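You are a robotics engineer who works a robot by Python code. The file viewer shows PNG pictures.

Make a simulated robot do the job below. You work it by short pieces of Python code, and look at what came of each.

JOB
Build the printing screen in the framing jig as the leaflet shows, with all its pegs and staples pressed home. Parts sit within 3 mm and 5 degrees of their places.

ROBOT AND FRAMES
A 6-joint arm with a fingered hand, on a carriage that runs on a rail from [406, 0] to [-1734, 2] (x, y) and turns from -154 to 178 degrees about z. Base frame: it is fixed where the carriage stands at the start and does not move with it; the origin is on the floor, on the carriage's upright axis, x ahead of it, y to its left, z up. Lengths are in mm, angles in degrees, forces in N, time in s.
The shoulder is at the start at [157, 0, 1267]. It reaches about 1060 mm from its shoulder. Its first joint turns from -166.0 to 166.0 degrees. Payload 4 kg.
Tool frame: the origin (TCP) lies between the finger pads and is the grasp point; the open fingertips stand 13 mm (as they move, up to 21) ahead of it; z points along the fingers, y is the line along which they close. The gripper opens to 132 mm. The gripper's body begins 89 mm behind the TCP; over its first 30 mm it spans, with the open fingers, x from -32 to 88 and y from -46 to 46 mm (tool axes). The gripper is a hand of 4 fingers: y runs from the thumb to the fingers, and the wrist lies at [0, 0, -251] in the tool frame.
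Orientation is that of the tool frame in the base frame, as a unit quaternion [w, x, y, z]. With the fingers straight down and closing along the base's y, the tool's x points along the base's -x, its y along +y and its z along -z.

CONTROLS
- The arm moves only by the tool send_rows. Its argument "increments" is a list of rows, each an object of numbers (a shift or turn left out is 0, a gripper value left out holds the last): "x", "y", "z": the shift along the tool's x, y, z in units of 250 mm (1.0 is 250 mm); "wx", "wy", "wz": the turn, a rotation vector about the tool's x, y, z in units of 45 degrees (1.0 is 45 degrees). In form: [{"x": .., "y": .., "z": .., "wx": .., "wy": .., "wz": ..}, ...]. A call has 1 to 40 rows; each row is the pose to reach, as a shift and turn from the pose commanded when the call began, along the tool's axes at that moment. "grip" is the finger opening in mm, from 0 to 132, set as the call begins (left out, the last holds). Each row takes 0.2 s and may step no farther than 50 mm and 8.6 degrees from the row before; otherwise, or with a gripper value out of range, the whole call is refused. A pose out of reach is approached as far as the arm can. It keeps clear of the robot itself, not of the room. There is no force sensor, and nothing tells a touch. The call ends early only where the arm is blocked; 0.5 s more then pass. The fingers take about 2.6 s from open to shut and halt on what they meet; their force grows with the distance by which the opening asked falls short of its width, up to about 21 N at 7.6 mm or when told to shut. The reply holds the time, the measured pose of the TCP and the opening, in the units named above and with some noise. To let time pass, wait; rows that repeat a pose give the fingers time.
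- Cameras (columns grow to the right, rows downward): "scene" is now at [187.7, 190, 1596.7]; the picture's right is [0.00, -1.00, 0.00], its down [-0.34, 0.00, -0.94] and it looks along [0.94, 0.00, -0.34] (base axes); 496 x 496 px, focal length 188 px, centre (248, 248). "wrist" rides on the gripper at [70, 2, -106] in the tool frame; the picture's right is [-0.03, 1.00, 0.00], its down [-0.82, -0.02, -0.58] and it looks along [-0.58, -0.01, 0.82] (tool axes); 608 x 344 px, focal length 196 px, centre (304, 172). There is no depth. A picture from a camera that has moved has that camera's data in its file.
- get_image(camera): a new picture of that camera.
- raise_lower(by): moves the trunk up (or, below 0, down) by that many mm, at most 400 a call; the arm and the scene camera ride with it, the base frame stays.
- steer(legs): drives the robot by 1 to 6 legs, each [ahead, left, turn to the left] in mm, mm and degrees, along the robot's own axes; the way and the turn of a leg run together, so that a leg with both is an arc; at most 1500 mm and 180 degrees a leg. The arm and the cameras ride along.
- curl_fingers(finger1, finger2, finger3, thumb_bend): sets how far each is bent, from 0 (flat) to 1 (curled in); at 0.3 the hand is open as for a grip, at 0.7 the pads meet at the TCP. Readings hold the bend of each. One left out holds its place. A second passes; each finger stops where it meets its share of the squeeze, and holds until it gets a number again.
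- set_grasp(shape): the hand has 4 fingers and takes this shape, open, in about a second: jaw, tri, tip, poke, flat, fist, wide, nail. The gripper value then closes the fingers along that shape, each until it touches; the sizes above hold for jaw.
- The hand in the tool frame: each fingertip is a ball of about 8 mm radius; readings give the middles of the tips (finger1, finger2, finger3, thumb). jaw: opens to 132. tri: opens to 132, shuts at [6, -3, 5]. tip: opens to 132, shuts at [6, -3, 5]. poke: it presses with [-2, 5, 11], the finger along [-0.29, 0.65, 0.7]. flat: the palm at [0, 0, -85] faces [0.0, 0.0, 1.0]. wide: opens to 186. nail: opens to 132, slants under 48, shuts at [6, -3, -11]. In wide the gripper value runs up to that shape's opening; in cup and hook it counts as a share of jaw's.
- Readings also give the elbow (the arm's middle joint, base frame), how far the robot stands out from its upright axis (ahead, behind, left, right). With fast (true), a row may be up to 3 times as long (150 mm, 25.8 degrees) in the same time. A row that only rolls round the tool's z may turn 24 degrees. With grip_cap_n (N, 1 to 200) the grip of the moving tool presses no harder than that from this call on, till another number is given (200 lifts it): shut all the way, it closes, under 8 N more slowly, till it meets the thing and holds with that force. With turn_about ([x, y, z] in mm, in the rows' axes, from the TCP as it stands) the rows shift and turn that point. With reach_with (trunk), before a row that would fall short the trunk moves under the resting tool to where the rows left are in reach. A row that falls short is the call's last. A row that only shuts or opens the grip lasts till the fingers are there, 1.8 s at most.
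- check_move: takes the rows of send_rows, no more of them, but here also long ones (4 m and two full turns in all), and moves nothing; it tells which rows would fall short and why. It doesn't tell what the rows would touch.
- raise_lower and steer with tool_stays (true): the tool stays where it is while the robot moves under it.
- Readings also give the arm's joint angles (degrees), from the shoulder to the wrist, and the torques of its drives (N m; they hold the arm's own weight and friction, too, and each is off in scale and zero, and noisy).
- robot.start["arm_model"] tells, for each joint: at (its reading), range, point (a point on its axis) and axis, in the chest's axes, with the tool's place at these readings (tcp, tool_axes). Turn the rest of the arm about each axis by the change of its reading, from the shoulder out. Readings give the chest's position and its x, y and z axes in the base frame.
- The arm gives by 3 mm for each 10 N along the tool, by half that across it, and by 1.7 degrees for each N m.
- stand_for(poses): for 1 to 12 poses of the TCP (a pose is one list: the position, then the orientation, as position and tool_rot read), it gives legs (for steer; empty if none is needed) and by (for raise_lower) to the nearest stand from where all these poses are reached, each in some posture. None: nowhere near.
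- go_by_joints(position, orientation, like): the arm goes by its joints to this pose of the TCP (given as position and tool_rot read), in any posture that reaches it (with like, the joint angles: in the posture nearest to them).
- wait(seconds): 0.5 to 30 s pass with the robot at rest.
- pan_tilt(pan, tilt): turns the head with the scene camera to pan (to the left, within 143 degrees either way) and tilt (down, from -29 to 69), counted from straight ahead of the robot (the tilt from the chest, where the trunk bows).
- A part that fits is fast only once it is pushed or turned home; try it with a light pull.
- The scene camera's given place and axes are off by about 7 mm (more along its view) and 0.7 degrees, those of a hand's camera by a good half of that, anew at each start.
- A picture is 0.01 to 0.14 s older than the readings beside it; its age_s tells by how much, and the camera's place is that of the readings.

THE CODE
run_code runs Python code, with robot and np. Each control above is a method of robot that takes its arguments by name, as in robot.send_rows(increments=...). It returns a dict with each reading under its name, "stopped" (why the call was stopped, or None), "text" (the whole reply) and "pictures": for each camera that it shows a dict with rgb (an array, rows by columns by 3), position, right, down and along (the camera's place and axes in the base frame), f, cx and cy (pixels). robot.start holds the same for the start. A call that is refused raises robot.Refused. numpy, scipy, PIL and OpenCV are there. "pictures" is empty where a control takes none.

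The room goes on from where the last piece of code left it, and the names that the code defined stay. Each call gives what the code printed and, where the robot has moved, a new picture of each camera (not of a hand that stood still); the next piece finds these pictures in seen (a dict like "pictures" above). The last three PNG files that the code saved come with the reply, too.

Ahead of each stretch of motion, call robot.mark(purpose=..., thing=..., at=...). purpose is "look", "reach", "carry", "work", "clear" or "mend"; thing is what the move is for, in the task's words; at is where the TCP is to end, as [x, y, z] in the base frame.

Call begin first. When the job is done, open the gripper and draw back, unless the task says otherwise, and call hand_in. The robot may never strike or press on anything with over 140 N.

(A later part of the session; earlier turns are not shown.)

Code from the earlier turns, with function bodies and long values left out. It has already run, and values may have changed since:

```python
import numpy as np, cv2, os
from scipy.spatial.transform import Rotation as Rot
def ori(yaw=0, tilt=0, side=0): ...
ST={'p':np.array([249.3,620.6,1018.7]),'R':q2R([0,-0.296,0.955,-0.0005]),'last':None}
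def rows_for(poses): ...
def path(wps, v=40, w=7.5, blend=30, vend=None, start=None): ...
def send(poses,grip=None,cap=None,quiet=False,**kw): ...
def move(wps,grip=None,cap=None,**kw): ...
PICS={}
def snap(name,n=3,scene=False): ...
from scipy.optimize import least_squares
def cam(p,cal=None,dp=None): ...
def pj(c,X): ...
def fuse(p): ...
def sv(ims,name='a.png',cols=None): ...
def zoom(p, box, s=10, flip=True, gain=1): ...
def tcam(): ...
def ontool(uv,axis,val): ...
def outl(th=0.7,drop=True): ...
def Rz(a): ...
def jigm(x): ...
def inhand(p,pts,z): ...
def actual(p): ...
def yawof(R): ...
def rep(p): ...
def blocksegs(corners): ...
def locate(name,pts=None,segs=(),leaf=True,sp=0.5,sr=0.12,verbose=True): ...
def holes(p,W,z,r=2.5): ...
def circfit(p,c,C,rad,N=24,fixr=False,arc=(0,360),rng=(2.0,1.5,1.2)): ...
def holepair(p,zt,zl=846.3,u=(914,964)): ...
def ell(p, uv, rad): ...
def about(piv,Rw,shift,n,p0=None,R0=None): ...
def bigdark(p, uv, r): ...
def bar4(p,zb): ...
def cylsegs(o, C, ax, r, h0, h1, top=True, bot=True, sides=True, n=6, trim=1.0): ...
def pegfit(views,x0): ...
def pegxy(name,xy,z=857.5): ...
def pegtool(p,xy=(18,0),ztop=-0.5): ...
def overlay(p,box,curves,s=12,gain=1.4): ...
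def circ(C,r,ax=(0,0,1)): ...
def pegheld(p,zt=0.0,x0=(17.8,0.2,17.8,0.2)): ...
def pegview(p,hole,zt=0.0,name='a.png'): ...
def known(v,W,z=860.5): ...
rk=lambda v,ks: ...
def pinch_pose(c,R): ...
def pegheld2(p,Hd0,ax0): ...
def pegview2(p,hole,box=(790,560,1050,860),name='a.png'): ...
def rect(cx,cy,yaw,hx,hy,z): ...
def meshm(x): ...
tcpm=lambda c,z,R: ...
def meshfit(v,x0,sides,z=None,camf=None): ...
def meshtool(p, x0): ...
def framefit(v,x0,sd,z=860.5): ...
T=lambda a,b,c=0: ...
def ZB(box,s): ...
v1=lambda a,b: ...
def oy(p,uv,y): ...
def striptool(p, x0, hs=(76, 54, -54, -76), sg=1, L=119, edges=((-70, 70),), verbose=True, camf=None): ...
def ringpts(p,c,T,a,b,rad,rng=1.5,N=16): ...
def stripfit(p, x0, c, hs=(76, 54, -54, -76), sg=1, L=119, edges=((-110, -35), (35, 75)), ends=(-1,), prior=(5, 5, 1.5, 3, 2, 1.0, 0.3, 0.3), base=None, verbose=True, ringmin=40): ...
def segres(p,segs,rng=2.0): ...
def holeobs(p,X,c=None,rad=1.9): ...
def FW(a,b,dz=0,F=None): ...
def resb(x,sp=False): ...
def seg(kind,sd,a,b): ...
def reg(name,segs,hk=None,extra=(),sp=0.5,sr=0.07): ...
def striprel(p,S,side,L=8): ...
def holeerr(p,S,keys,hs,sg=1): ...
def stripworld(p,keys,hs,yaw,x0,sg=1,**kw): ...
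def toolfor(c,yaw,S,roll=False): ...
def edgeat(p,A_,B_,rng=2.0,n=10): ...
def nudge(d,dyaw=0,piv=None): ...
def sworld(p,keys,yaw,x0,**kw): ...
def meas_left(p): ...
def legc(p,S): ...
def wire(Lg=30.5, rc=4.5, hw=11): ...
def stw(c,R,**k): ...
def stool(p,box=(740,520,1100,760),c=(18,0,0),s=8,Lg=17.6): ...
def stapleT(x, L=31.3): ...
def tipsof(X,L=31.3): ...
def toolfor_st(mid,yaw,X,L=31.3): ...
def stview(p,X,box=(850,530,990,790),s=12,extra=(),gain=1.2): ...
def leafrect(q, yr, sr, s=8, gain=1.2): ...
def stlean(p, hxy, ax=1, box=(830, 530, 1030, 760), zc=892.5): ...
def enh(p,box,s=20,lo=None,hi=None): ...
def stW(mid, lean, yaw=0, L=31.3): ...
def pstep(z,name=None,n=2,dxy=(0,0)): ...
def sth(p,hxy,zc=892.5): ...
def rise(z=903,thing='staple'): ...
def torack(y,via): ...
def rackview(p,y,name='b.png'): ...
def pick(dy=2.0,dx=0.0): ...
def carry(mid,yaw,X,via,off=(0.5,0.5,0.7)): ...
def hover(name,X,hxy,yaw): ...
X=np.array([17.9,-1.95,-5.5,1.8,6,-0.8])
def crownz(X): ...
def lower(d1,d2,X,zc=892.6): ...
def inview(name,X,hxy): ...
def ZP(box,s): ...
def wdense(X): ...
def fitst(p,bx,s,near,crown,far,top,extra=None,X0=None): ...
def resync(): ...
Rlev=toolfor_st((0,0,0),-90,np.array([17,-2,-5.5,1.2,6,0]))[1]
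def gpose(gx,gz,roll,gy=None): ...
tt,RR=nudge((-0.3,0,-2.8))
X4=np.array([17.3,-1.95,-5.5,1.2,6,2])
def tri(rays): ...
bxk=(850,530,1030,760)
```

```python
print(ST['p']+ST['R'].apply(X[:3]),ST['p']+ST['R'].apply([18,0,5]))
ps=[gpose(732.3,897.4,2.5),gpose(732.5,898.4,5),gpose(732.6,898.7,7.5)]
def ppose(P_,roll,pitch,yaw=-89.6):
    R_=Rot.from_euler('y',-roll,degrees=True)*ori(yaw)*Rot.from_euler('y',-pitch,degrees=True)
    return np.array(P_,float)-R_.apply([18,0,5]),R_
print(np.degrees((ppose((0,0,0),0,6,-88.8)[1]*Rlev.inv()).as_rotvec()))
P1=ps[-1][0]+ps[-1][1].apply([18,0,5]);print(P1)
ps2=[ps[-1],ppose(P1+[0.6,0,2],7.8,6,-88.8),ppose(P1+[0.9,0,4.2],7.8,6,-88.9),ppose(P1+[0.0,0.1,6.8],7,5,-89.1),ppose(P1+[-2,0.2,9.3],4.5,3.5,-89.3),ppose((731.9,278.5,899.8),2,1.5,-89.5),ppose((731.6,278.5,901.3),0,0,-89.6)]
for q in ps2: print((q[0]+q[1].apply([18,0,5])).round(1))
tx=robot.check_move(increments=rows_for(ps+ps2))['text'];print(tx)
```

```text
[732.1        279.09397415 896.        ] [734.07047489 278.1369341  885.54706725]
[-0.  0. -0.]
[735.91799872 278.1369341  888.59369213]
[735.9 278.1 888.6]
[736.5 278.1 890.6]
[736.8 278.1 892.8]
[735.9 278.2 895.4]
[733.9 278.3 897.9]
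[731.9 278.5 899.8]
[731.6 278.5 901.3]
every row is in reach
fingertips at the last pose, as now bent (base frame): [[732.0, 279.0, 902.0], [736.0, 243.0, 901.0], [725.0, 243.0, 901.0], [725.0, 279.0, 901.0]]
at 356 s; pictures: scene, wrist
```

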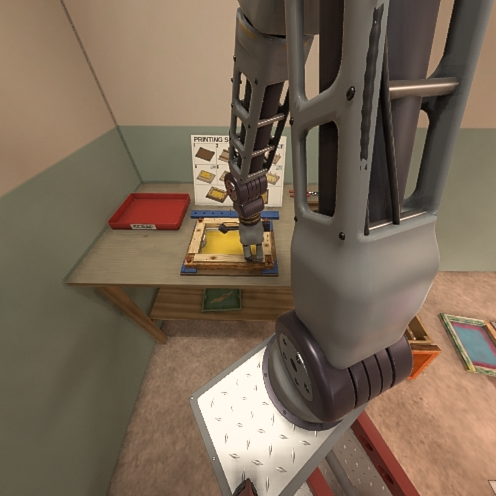

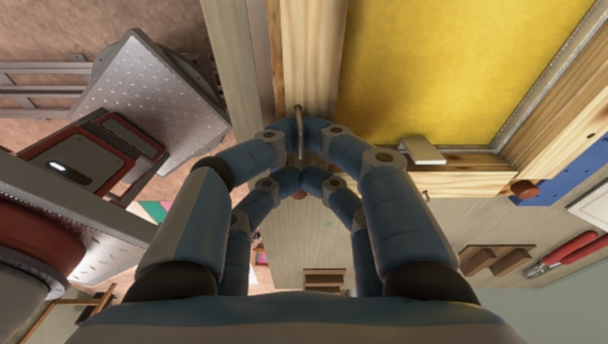

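```python
robot.mark(purpose='mend',thing='staple',at=[float(v) for v in ps2[-1][0]])
send(ps);send(ps2[:2],grip=6)
p=snap('s2j',5);fuse(p);rep(p);print(ST['last']['fingertips'])
sv([zoom(p,(800,500,1050,780),10,gain=1.8)],'b.png',1)
```

```text
t 356.8 cmd [735.4 260.8 895.4] err [-0.1  0.2  0.3] rot err [-0.02  0.18  0.08] w 0.0 stopped None
t 357.9 cmd [735.9 260.8 897.4] err [ 0.9 -0.4 -0.2] rot err [-0.11  0.08  0.25] w 7.3 stopped None
actual [736.67 260.83 897.33] rot err [-0.13 -0.02  0.27] yaw -89.36 pos err [ 0.72  0.07 -0.11]
[[18.8, 10.7, 5.7], [-18.8, 10.8, 5.2], [-18.2, -10.8, 5.9], [18.3, -11.4, 5.2]]
at 358 s; pictures: scene, wrist, b.png
```

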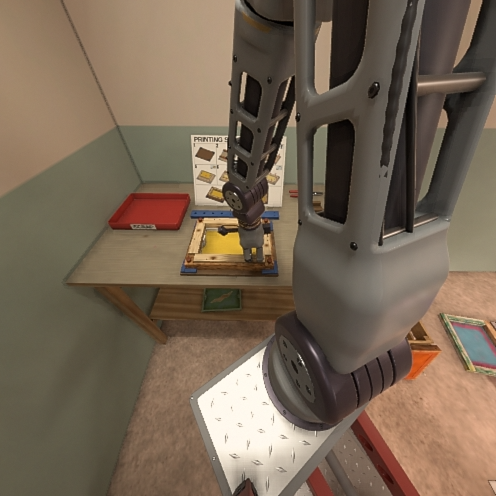

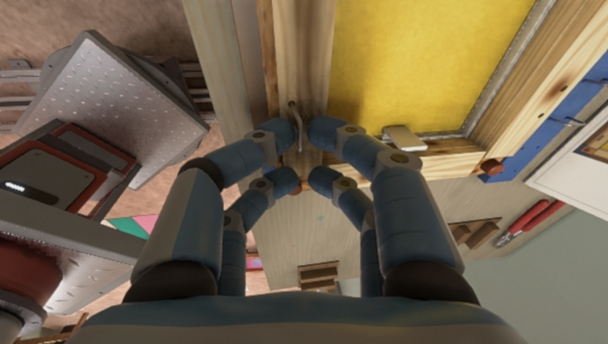

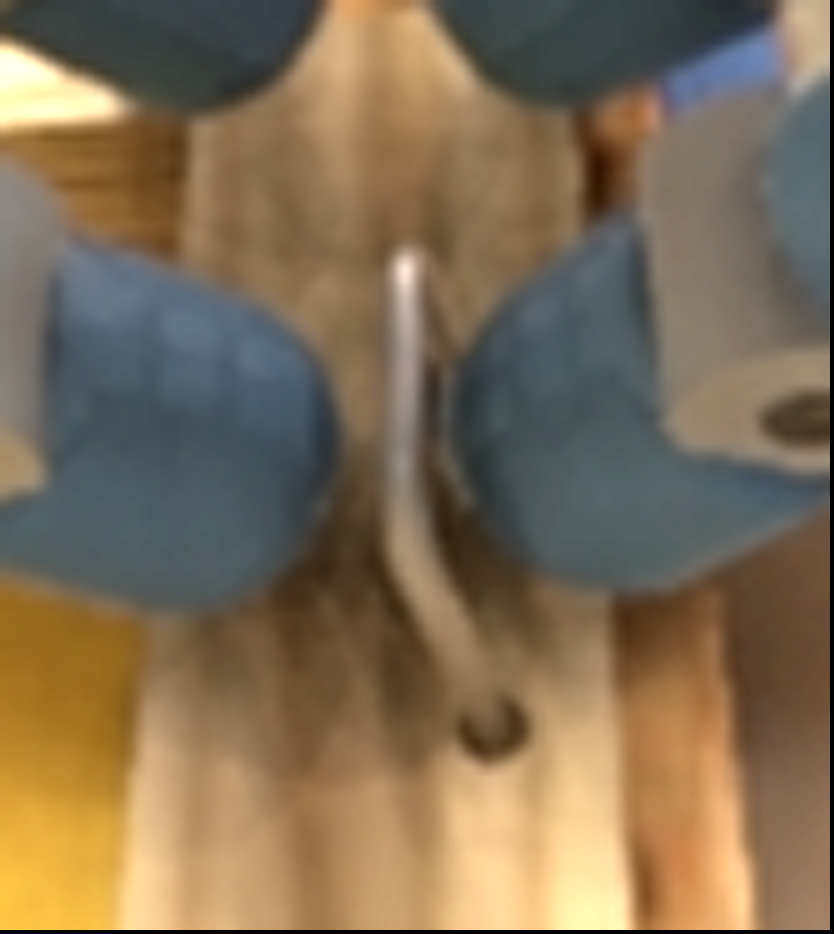

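```python
def fitW(p,hxy,yaw,near,crown,far,top,bx,s,x0=(0,0,861.2,0)):
    H=circfit(p,cam(p),(hxy[0],hxy[1],870.3),2.3,fixr=True)[0];z=ZP(bx,s);e=Rz(yaw).apply([1,0,0]);n=Rz(yaw).apply([0,1,0])
    def Wp(x):
        W_=stW(np.r_[H[:2],0]+e*(11+x[0])+n*x[1]+[0,0,x[2]],x[3],yaw)
        d=np.r_[0,np.cumsum(np.linalg.norm(np.diff(W_,axis=0),axis=1))];t=np.linspace(0,d[-1],400)
        return np.stack([np.interp(t,d,W_[:,i]) for i in range(3)],1)[::-1]
    def f(x):
        q=pj(cam(p),Wp(x));r=[]
        for pts,sl in((near,slice(0,170)),(crown,slice(140,260)),(far,slice(240,400))):
            for pt in pts:
                u=z(*pt);Q=q[sl];i=min(np.argmin(np.linalg.norm(Q-u,axis=1)),len(Q)-2);tt=Q[i+1]-Q[i];tt/=np.linalg.norm(tt);r.append(((u-Q[i])@[-tt[1],tt[0]])/0.3)
        r.append((q[:,1].max()+1.2*196/115-z(0,top)[1])/0.4);r.append(x[0]/0.4);r.append(x[1]/2)
        return np.array(r)
    s_=least_squares(f,np.array(x0,float));print('H',H[:2],'along,lat,ztip,lean',s_.x.round(2),s_.fun.round(1));return Wp(s_.x),H
bx3=(800,500,1050,780)
W_,H=fitW(p,(732.3,289.7),-90,[(415,570),(445,630),(480,700)],[(407,280),(403,400),(402,490)],[],243,bx3,10)
sv([overlay(p,bx3,[(cam(p),W_,(0,255,0))],s=10,gain=1.8),enh(p,(900,680,1000,770),24)],'b.png',2)
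```

```text
H [732.24 289.56] along,lat,ztip,lean [  0.01  -0.77 864.24   6.53] [-0.3  0.3 -0.   1.  -0.2 -0.6 -0.2  0.  -0.4]
at 358 s; pictures: b.png
```

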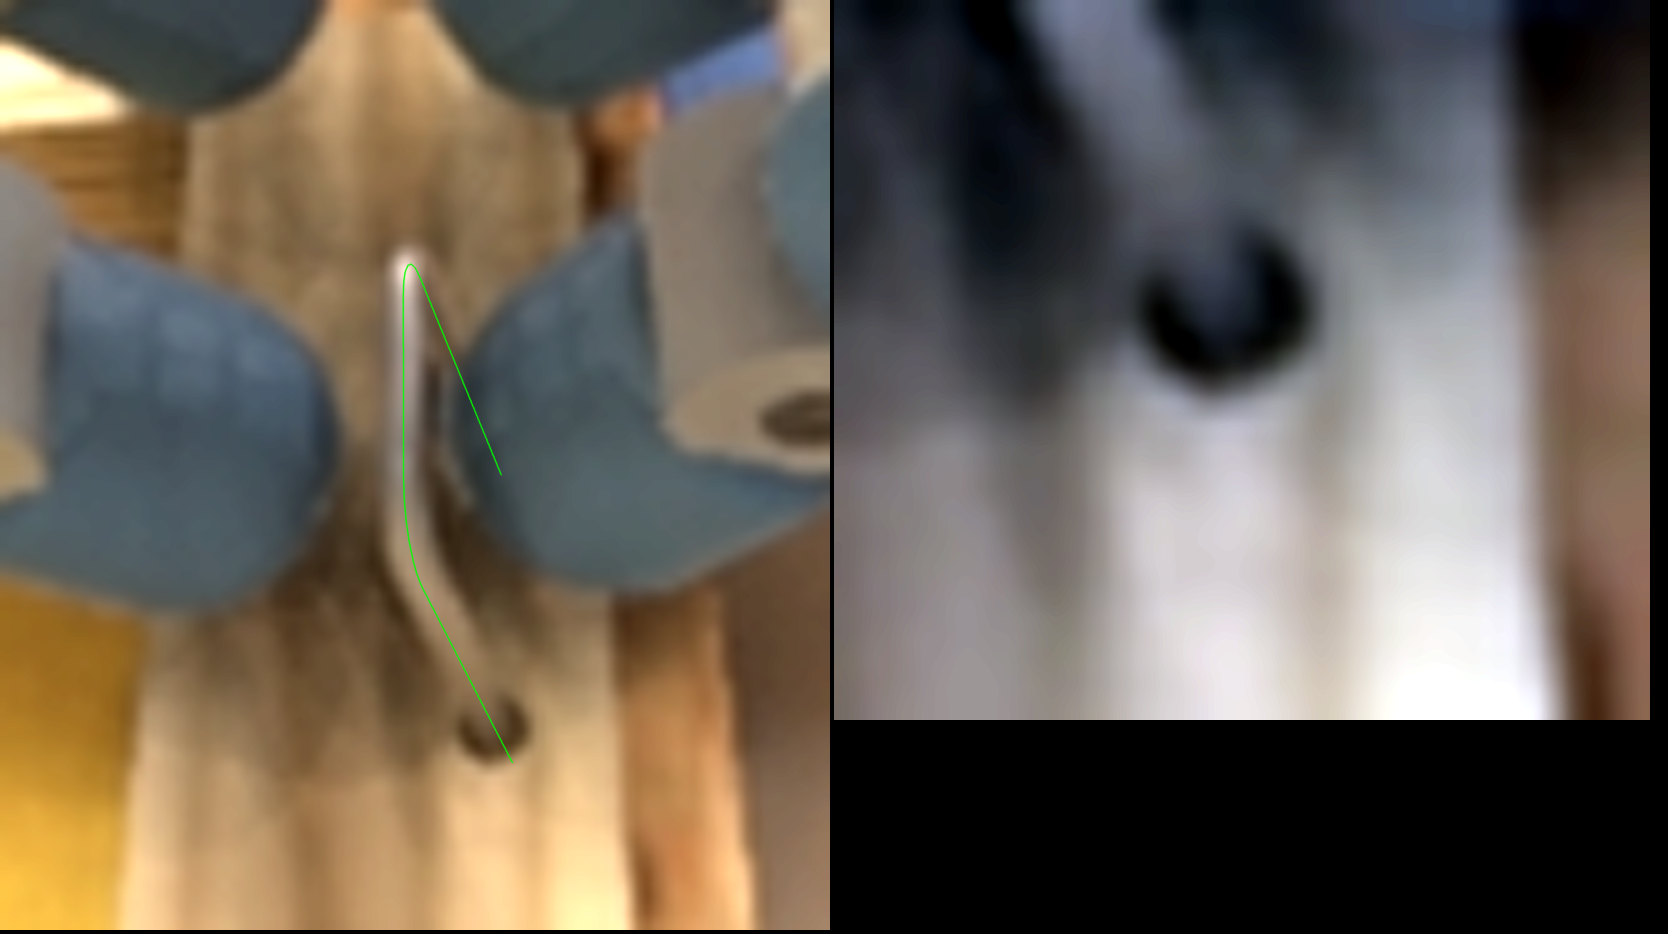

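```python
Pn=ST['p']+ST['R'].apply([18,0,5]);print(Pn)
ps=[ppose((735.6,278.2,893.2),6.5,5,-89.0),ppose((734.3,278.3,896),4.5,3.5,-89.2),ppose((733.2,278.4,898.8),2.2,1.7,-89.5),ppose((732.6,278.4,901.0),0,0,-89.7)]
robot.mark(purpose='reach',thing='staple',at=[float(v) for v in ps[-1][0]]);send(ps)
p=snap('s2k',5);fuse(p);rep(p)
h=circfit(p,cam(p),(732.3,289.7,870.3),2.3,fixr=True)[0];print(h,actual(p)[0]+actual(p)[1].apply([18,0,5]))
sv([overlay(p,bx3,[(cam(p),stW((h[0]-0.8,h[1]-11,863),4,-90),(0,255,0))],s=10,gain=1.6),zoom(p,bx3,10,gain=1.6)],'b.png',2)
```

```text
[736.51799872 278.1369341  890.59369213]
t 359.0 cmd [732.7 260.4 906. ] err [-0.4  1.2 -0.4] rot err [ 0.   -0.32  0.19] w 7.3 stopped None
actual [732.51 261.54 906.2 ] rot err [-0.   -0.41  0.27] yaw -89.43 pos err [-0.19  1.14  0.2 ]
[731.22 290.07   2.25] [732.36253759 279.53909026 901.1962392 ]
at 359 s; pictures: scene, wrist, b.png
```

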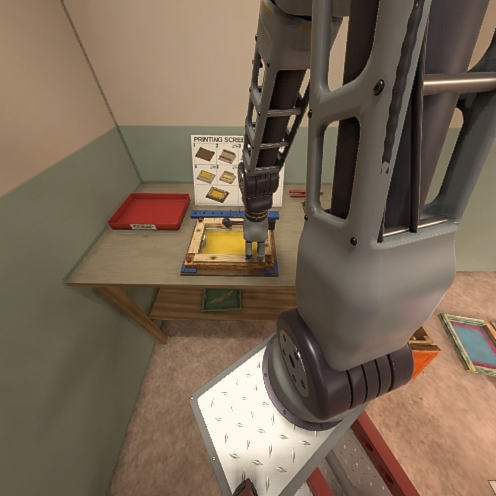

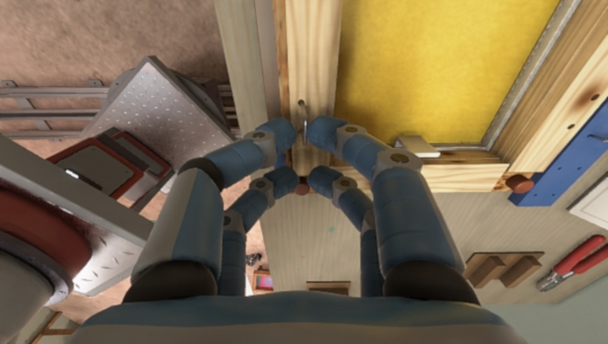

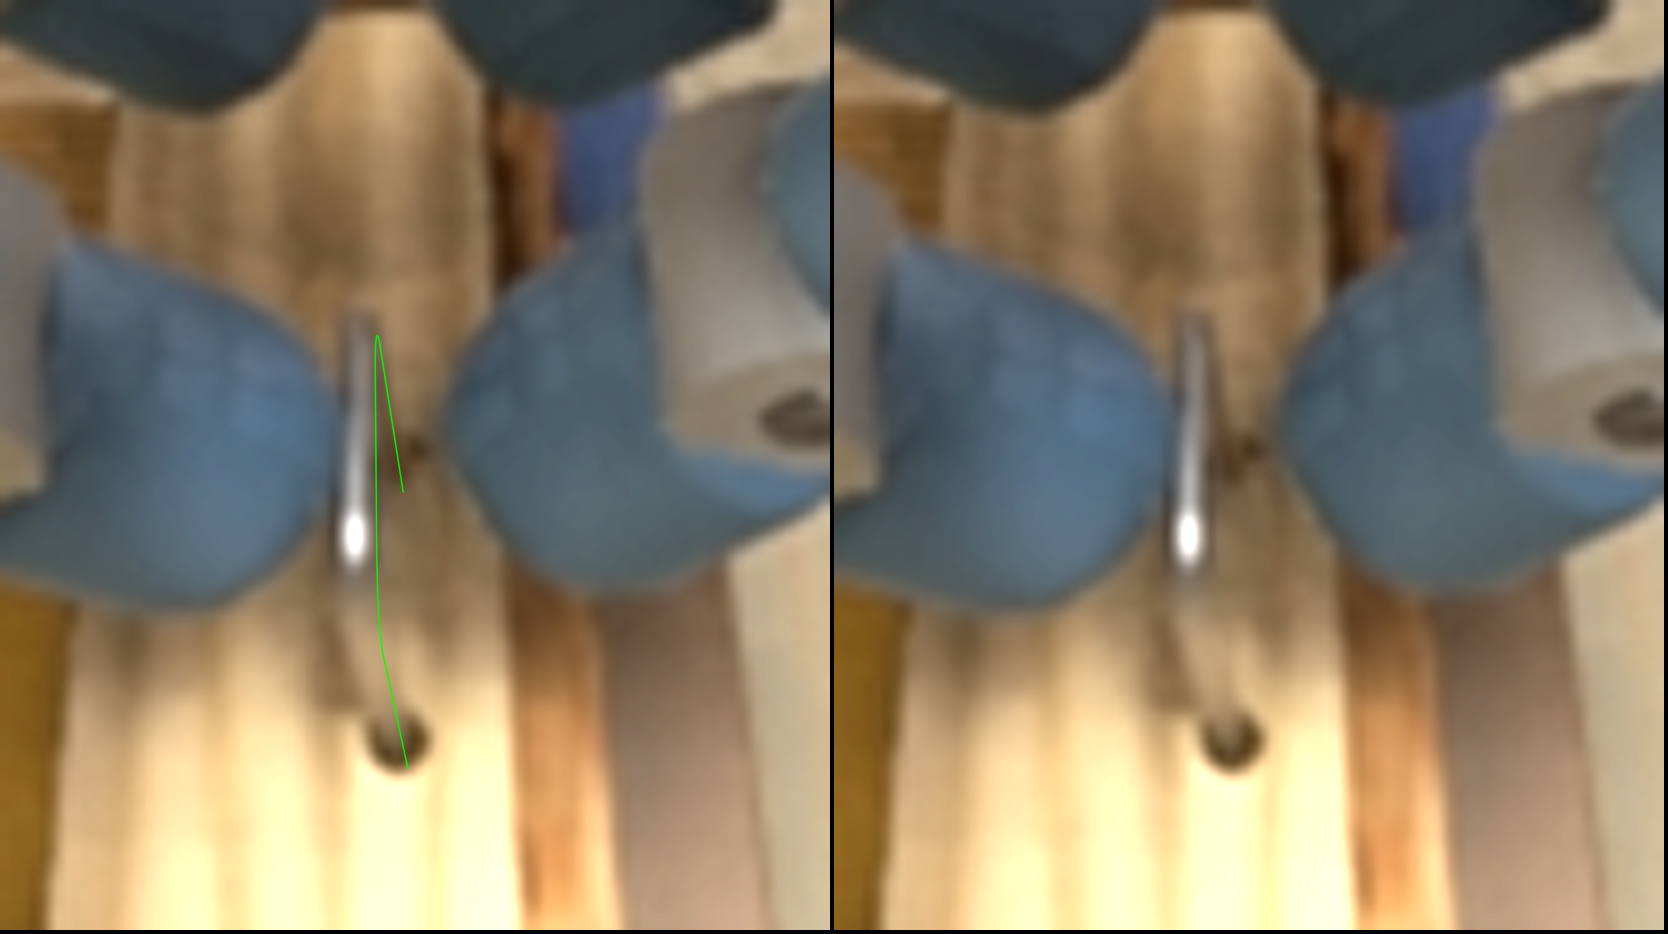

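```python
t1,R1=ppose((732.4,278.2,899.3),0,0,-89.7)
robot.mark(purpose='work',thing='staple',at=[float(v) for v in t1+[0,0,-12]])
send([(t1,R1)]*4,grip=0,cap=200)
print(ST['last']['fingertips'],ST['last']['joint torques'])
p=pstep(t1[2]-4,'s2l');rep(p)
def pview(p,hxy,yaw,zt=861.2,lat=0,lean=0):
    h=circfit(p,cam(p),(hxy[0],hxy[1],870.3),2.3,fixr=True)[0];t,R=actual(p);e=Rz(yaw).apply([1,0,0]);n=Rz(yaw).apply([0,1,0])
    M=np.r_[h[:2],zt]+11*e;P_=t+R.apply([18,0,5]);print('hole',h[:2],'pinch along,lat',round((P_-M)@e,2),round((P_-M)@n,2),'z',P_[2].round(1),'crown',sth(p,hxy))
    bx=(830,560,1030,780)
    sv([overlay(p,bx,[(cam(p),stW(M+n*lat,lean,yaw),(0,255,0))],s=10,gain=1.4),zoom(p,bx,10,gain=1.4),enh(p,(880,660,980,770),18)],'b.png',3)
pview(p,(732,289.8),-90,lat=-0.8,lean=1)
```

```text
t 360.3 cmd [732.5 260.2 904.3] err [0.4 0.2 1.3] rot err [ 0.08 -0.4   0.19] w 0.0 stopped None
[[18.3, 3.8, 3.0], [-17.6, 6.0, 4.9], [-18.1, -6.1, 5.0], [18.3, -6.0, 3.7]] [-1.57, -17.21, 0.51, -5.91, -0.18, 0.31, 0.07]
cmd [732.5 260.2 900.3] pos [731.9, 259.7, 902.9] over 2.6 tq -16.24 -4.61 tips [18.3, 3.8, 3.0] [18.3, -5.2, 5.8]
actual [733.56 260.78 902.81] rot err [ 0.19 -0.35  0.26] yaw -89.44 pos err [1.07 0.58 2.51]
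hole [732.47 289.47] pinch along,lat -0.32 0.94 z 897.9 crown (np.float64(851.58), np.float64(-6.91))
at 361 s; pictures: scene, wrist
```

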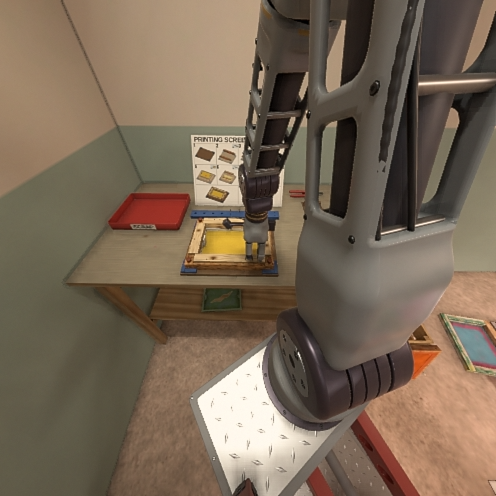

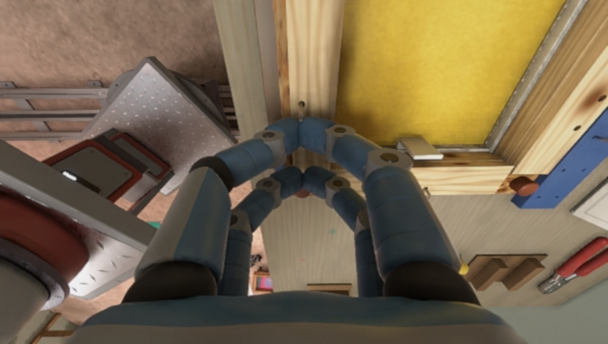

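```python
def pview(p,hxy,yaw,zt=861.2,lat=0,lean=0):
    h=circfit(p,cam(p),(hxy[0],hxy[1],870.3),2.3,fixr=True)[0];t,R=actual(p);e=Rz(yaw).apply([1,0,0]);n=Rz(yaw).apply([0,1,0])
    M=np.r_[h[:2],zt]+11*e;P_=t+R.apply([18,0,5]);print('hole',h[:2],'pinch along,lat',round((P_-M)@e,2),round((P_-M)@n,2),'z',P_[2].round(1))
    bx=(840,560,1010,780)
    sv([overlay(p,bx,[(cam(p),stW(M+n*lat,lean,yaw),(0,255,0))],s=10,gain=1.4),zoom(p,bx,10,gain=1.4),enh(p,(875,660,970,770),18)],'b.png',3)
pview(p,(732,289.8),-90,lat=-0.8,lean=1)
```

```text
hole [732.47 289.47] pinch along,lat -0.32 0.94 z 897.9
at 361 s; pictures: b.png
```

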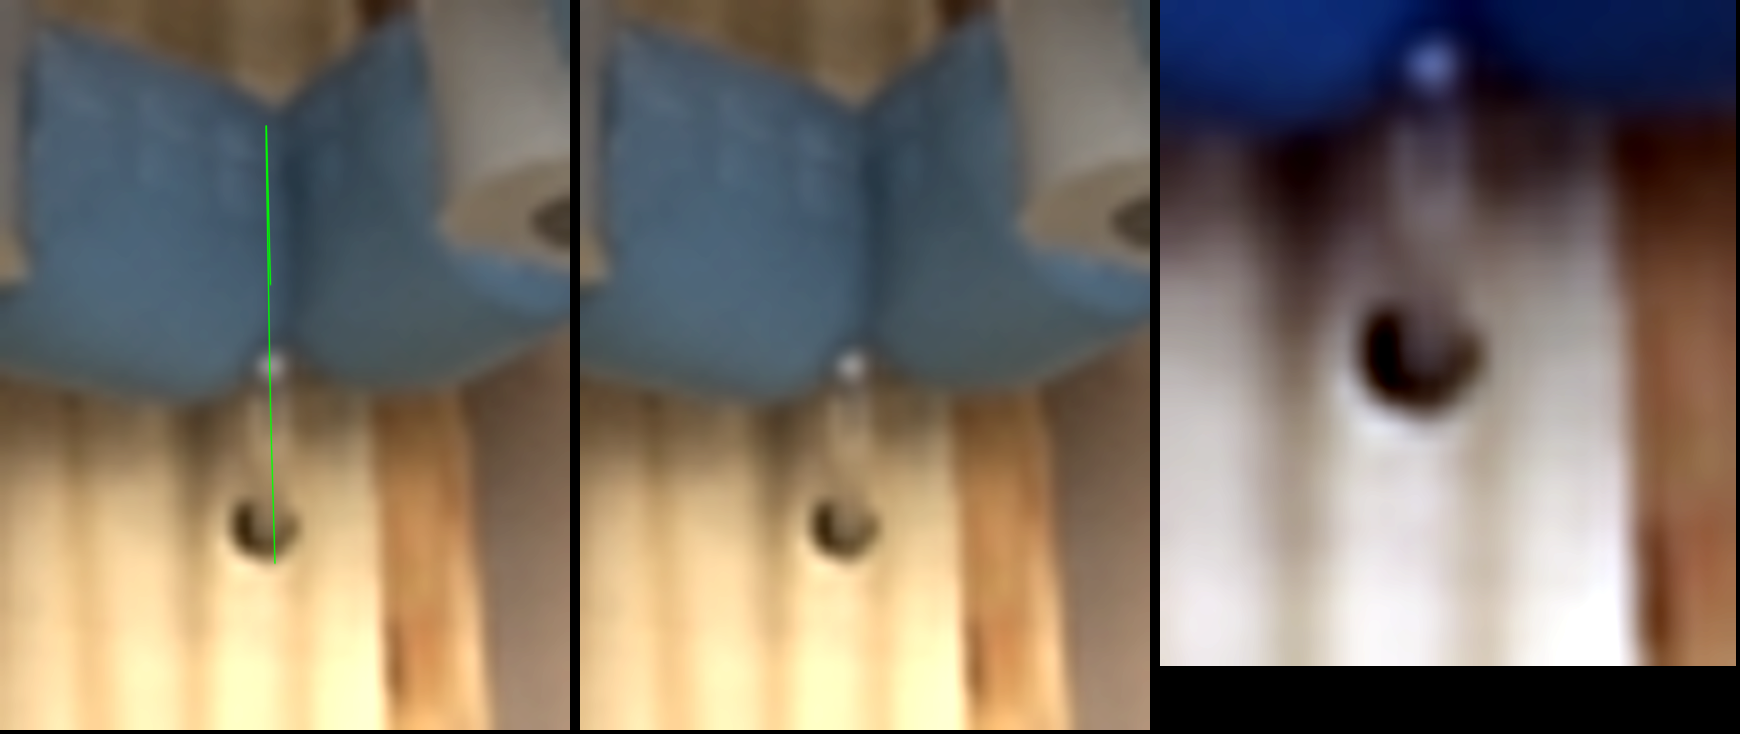

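```python
p=pstep(895.0,'s2m',n=3);rep(p);pview(p,(732,289.8),-90,lat=-0.8,lean=1,zt=858)
```

```text
cmd [732.5 260.2 895. ] pos [732.6, 261.6, 899.4] over 4.4 tq -12.32 -2.49 tips [18.0, 2.4, 3.4] [18.3, -5.2, 5.8]
actual [733.73 261.74 899.51] rot err [ 0.44 -0.47  0.21] yaw -89.48 pos err [1.23 1.54 4.51]
hole [732.02 290.18] pinch along,lat -0.6 1.59 z 894.6
at 362 s; pictures: scene, wrist, b.png
```

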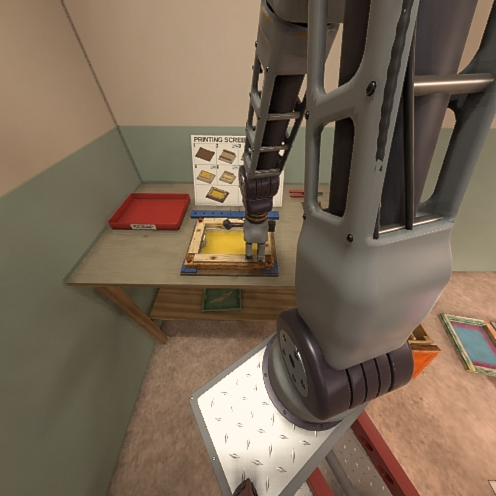

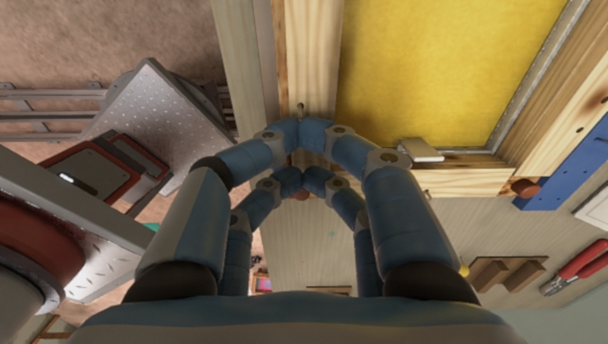

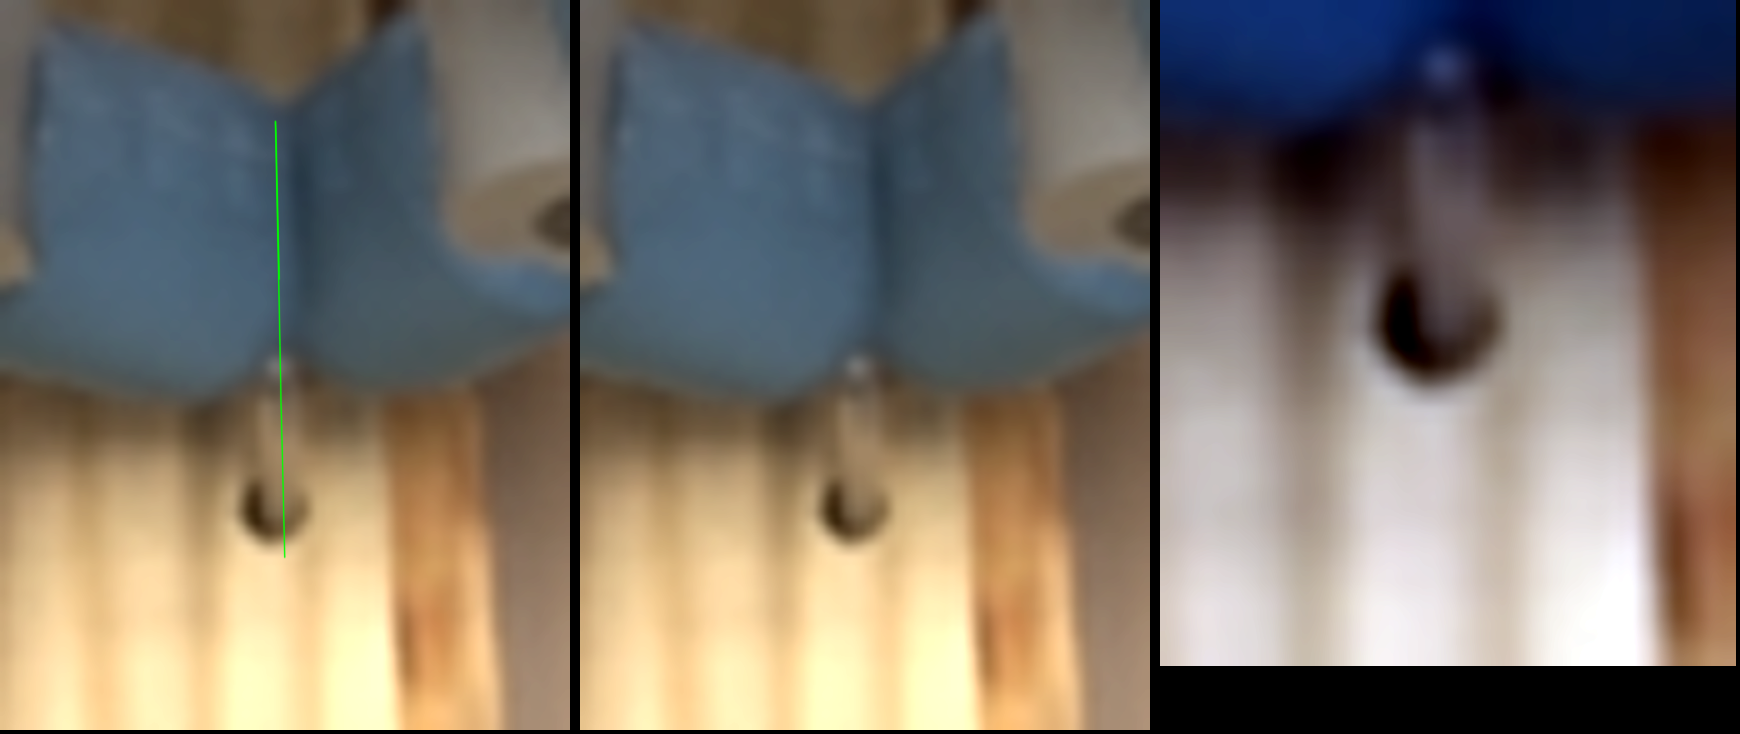

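```python
p=pstep(884.0,'s2n',n=5,dxy=(-0.5,0));rep(p);pview(p,(732,289.8),-90,lat=-0.8,lean=0,zt=852)
```

```text
cmd [732.  260.2 884. ] pos [732.4, 261.9, 892.9] over 8.9 tq -8.54 0.87 tips [18.1, 2.2, 2.1] [18.0, -7.1, 4.5]
actual [733.51 262.05 892.79] rot err [ 0.74 -0.64  0.27] yaw -89.43 pos err [1.52 1.85 8.79]
hole [731.3  289.83] pinch along,lat -1.28 2.09 z 888.0
at 363 s; pictures: scene, wrist, b.png
```

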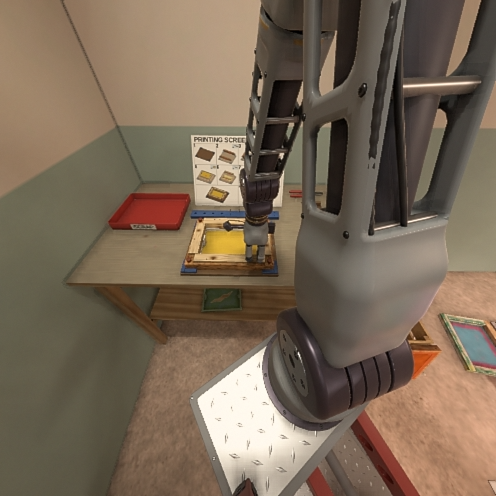

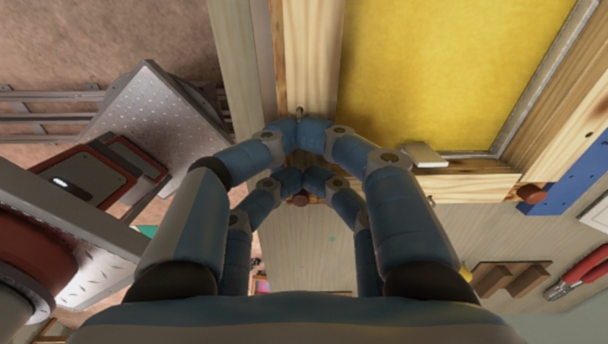

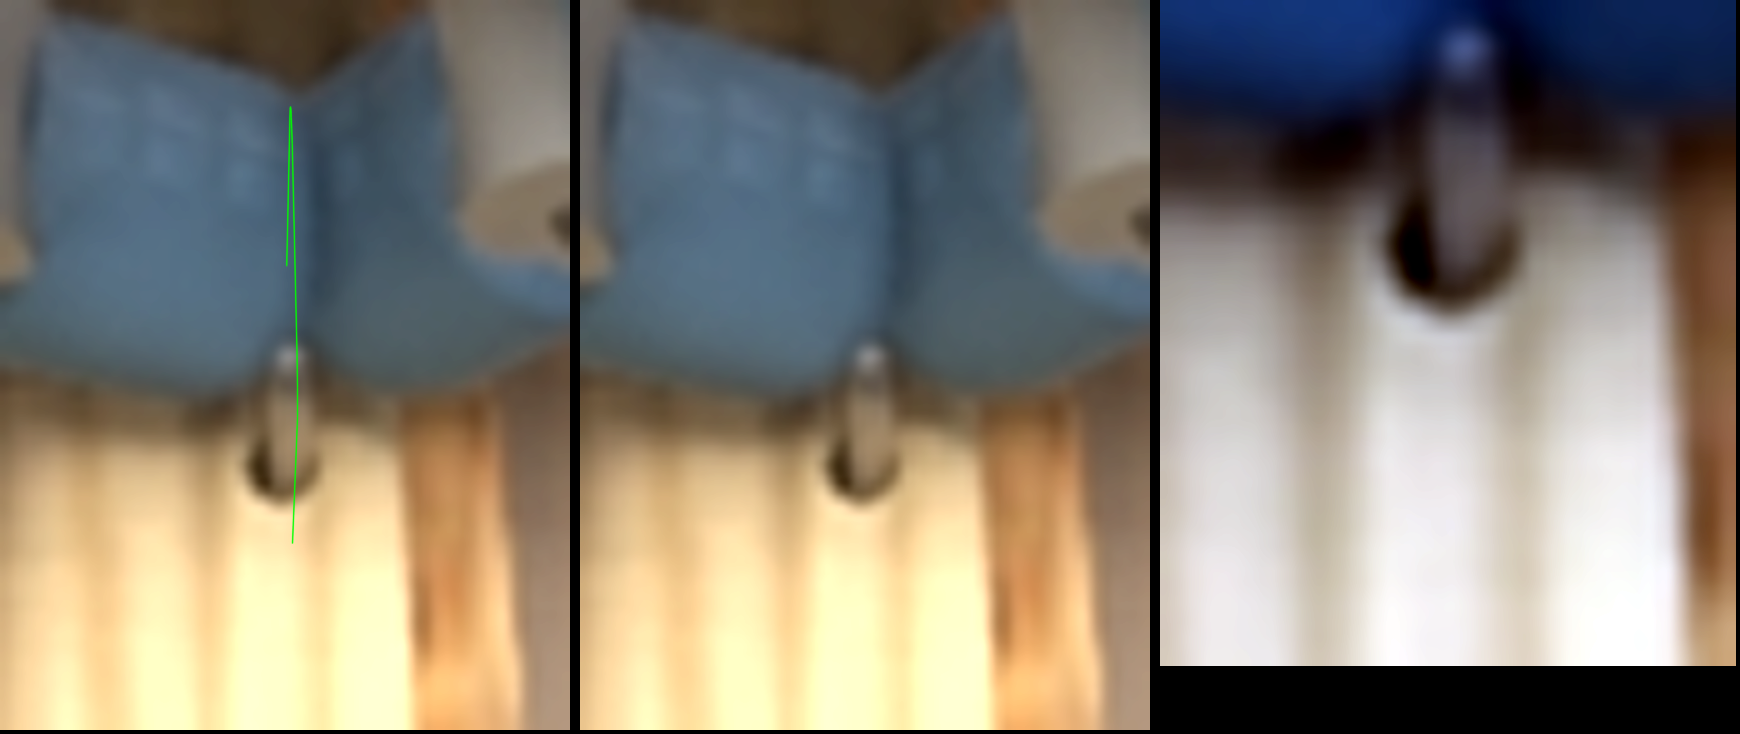

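```python
p=pstep(878.0,'s2o',n=3,dxy=(-1.5,-0.6));rep(p);pview(p,(732,289.8),-90,lat=-0.6,lean=0,zt=852)
```

```text
cmd [730.5 259.6 878. ] pos [734.3, 262.0, 888.5] over 10.5 tq -4.15 6.8 tips [18.2, 0.5, 0.0] [17.6, -10.1, 5.3]
actual [734.9  262.07 888.55] rot err [ 1.19 -0.82 -0.06] yaw -89.75 pos err [ 4.41  2.47 10.55]
hole [732.06 289.92] pinch along,lat -1.25 2.83 z 883.9
at 364 s; pictures: scene, wrist, b.png
```

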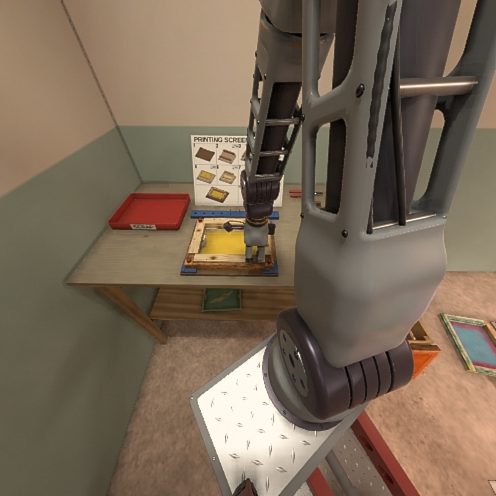

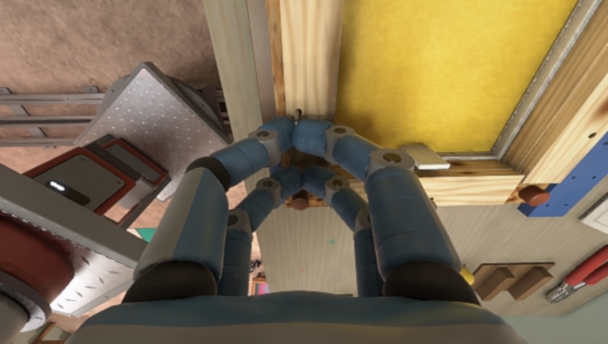

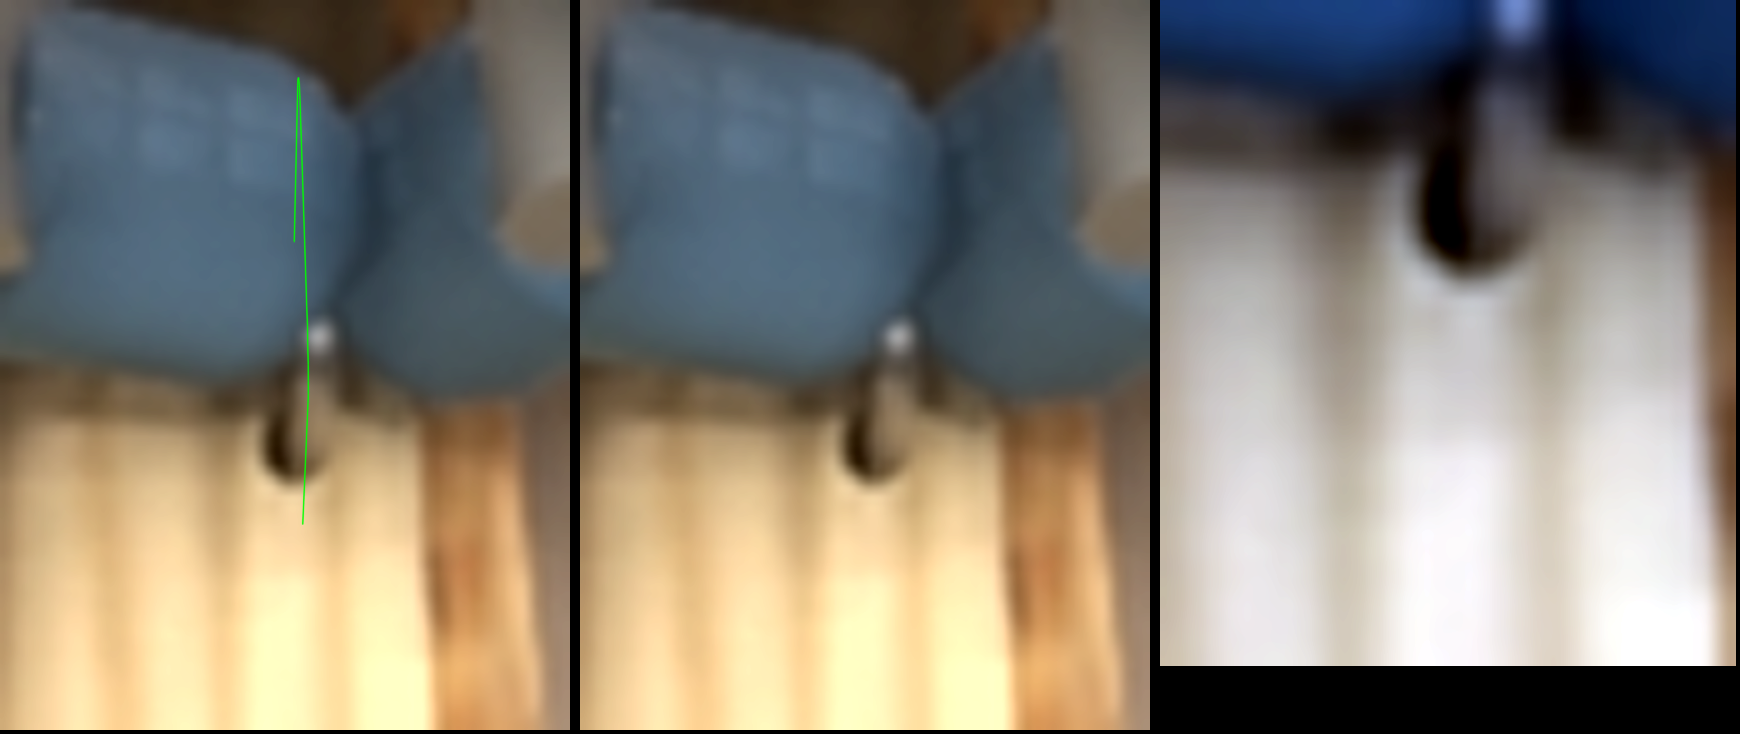

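```python
t=np.array([732.5,260.2,906.0]);robot.mark(purpose='clear',thing='staple',at=[float(v) for v in t]);move([(t,None,10)])
p=snap('s2p',5);fuse(p);rep(p);print(ST['last']['fingertips'])
pview(p,(732,289.8),-90,lat=-0.6,lean=0,zt=852)
q=PICS['n13'];h=circfit(q,cam(q),(825,209.3,870.3),2.3,fixr=True)[0];print(actual(q)[0])
bx=(840,560,1010,780)
sv([overlay(q,bx,[(cam(q),stW((h[0]+11,h[1]-0.3,852),0,0),(0,255,0))],s=10,gain=1.4),zoom(q,bx,10,gain=1.4)],'a.png',2)
```

```text
t 365.9 cmd [732.5 260.2 906. ] err [-0.9 -0.2  0.1] rot err [ 0.   -0.32  0.02] w 0.0 stopped None
actual [732.55 260.62 906.58] rot err [ 0.01 -0.32  0.03] yaw -89.67 pos err [0.05 0.42 0.58]
[[17.3, 2.8, 3.6], [-18.2, 4.3, 4.8], [-18.1, -6.1, 5.0], [18.8, -6.0, 5.8]]
hole [731.2  289.56] pinch along,lat -0.06 1.27 z 901.6
[853.55686229 211.29668768 902.95193147]
at 366 s; pictures: scene, wrist, b.png, a.png
```

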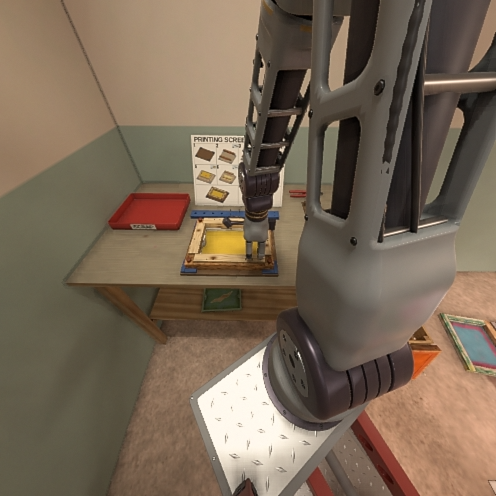

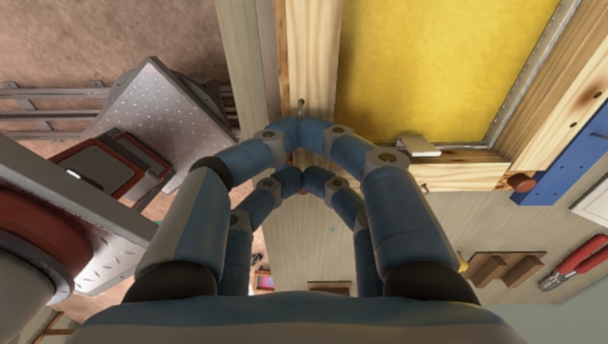

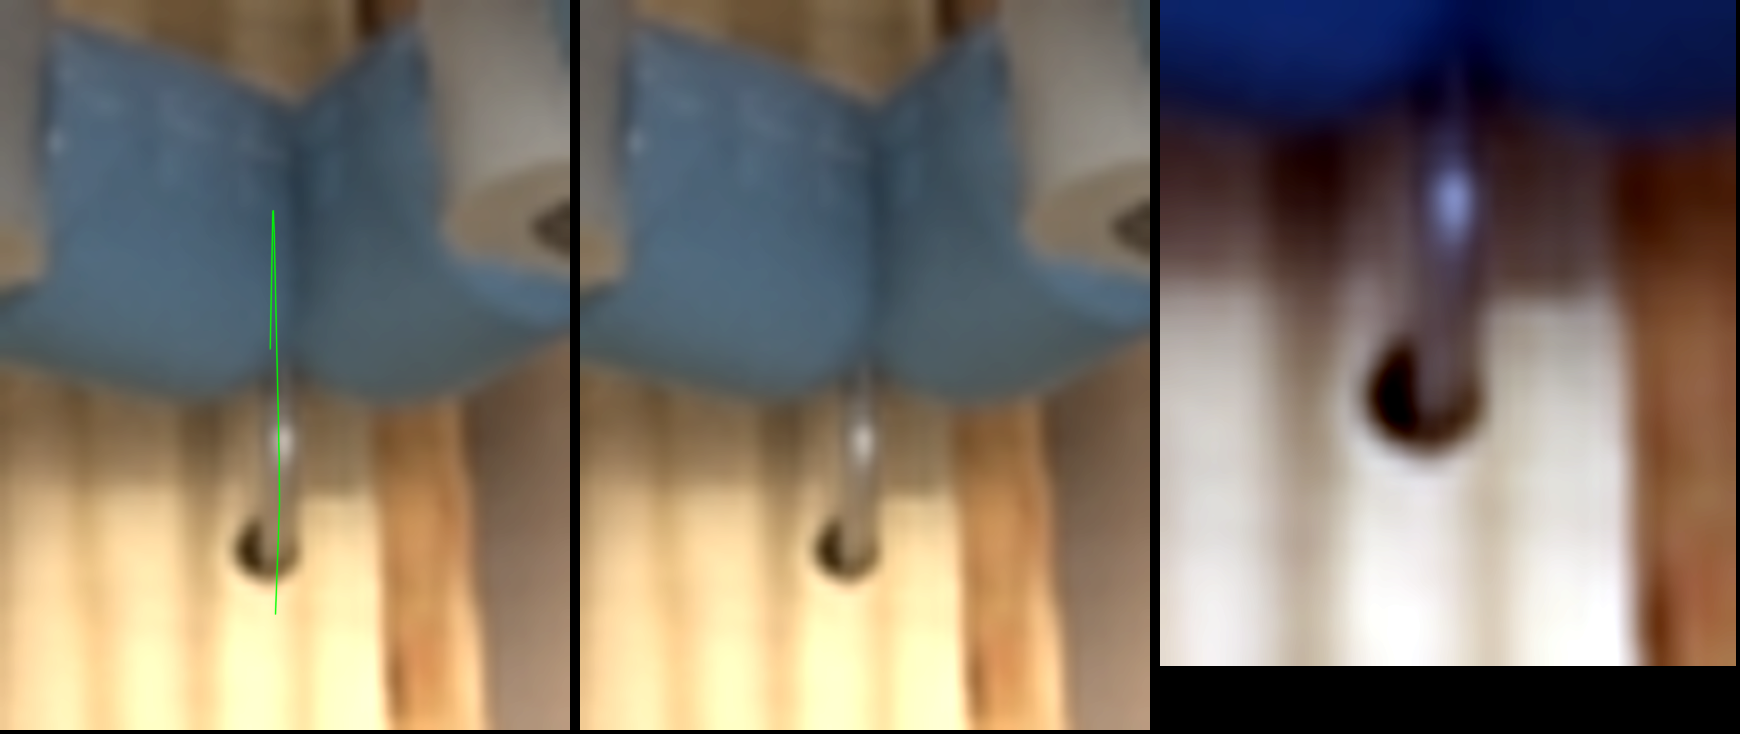

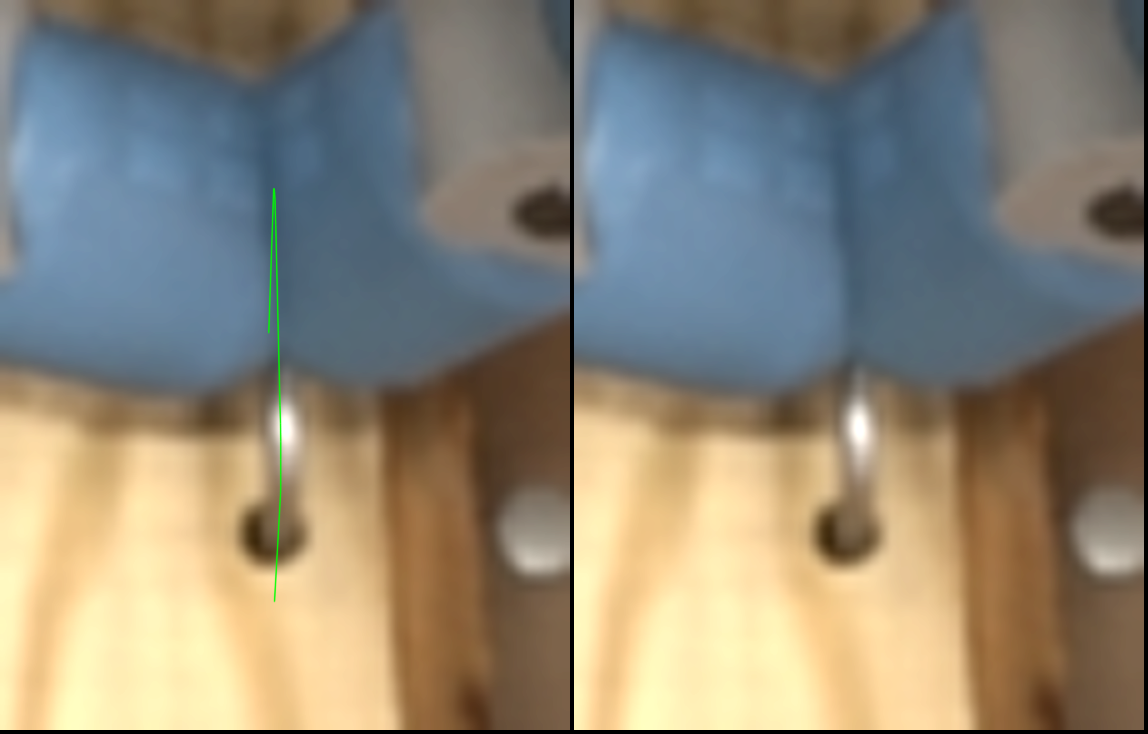

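```python
def torack(y,via,z=853.3):
    R0=ori(0);t=np.array([1049.7,y,z])
    wps=list(via)+[((1040,y,905),R0,30),((1049.7,y,880),R0,16),(t,R0,10)]
    tx=robot.check_move(increments=rows_for(path(wps)))['text'];assert tx.startswith('every'),tx
    robot.mark(purpose='reach',thing='staple',at=[float(v) for v in t]);move(wps,grip=14,cap=5)
torack(246.2,[((765,259,917),ori(-80),25)],z=856.4)
p=snap('s3a',5);fuse(p);rep(p);print(ST['last']['fingertips'])
rackview(p,244.3)
print(ontool(ZP((800,500,1060,800),9)(345,480),2,actual(p)[0][2]-852))
```

```text
t 369.9 cmd [1049.7  246.2  856.4] err [-0.9  0.   0.4] rot err [-0.11  0.   -0.11] w 14.0 stopped None
actual [1049.32  245.94  856.84] rot err [-0.06 -0.04 -0.03] yaw -0.03 pos err [-0.38 -0.26  0.44]
[[18.6, 13.8, 5.7], [-17.9, 14.9, 5.2], [-17.6, -15.1, 5.1], [19.2, -14.3, 5.2]]
[25.24069021 -0.09791868  4.84270588]
at 370 s; pictures: scene, wrist, b.png
```

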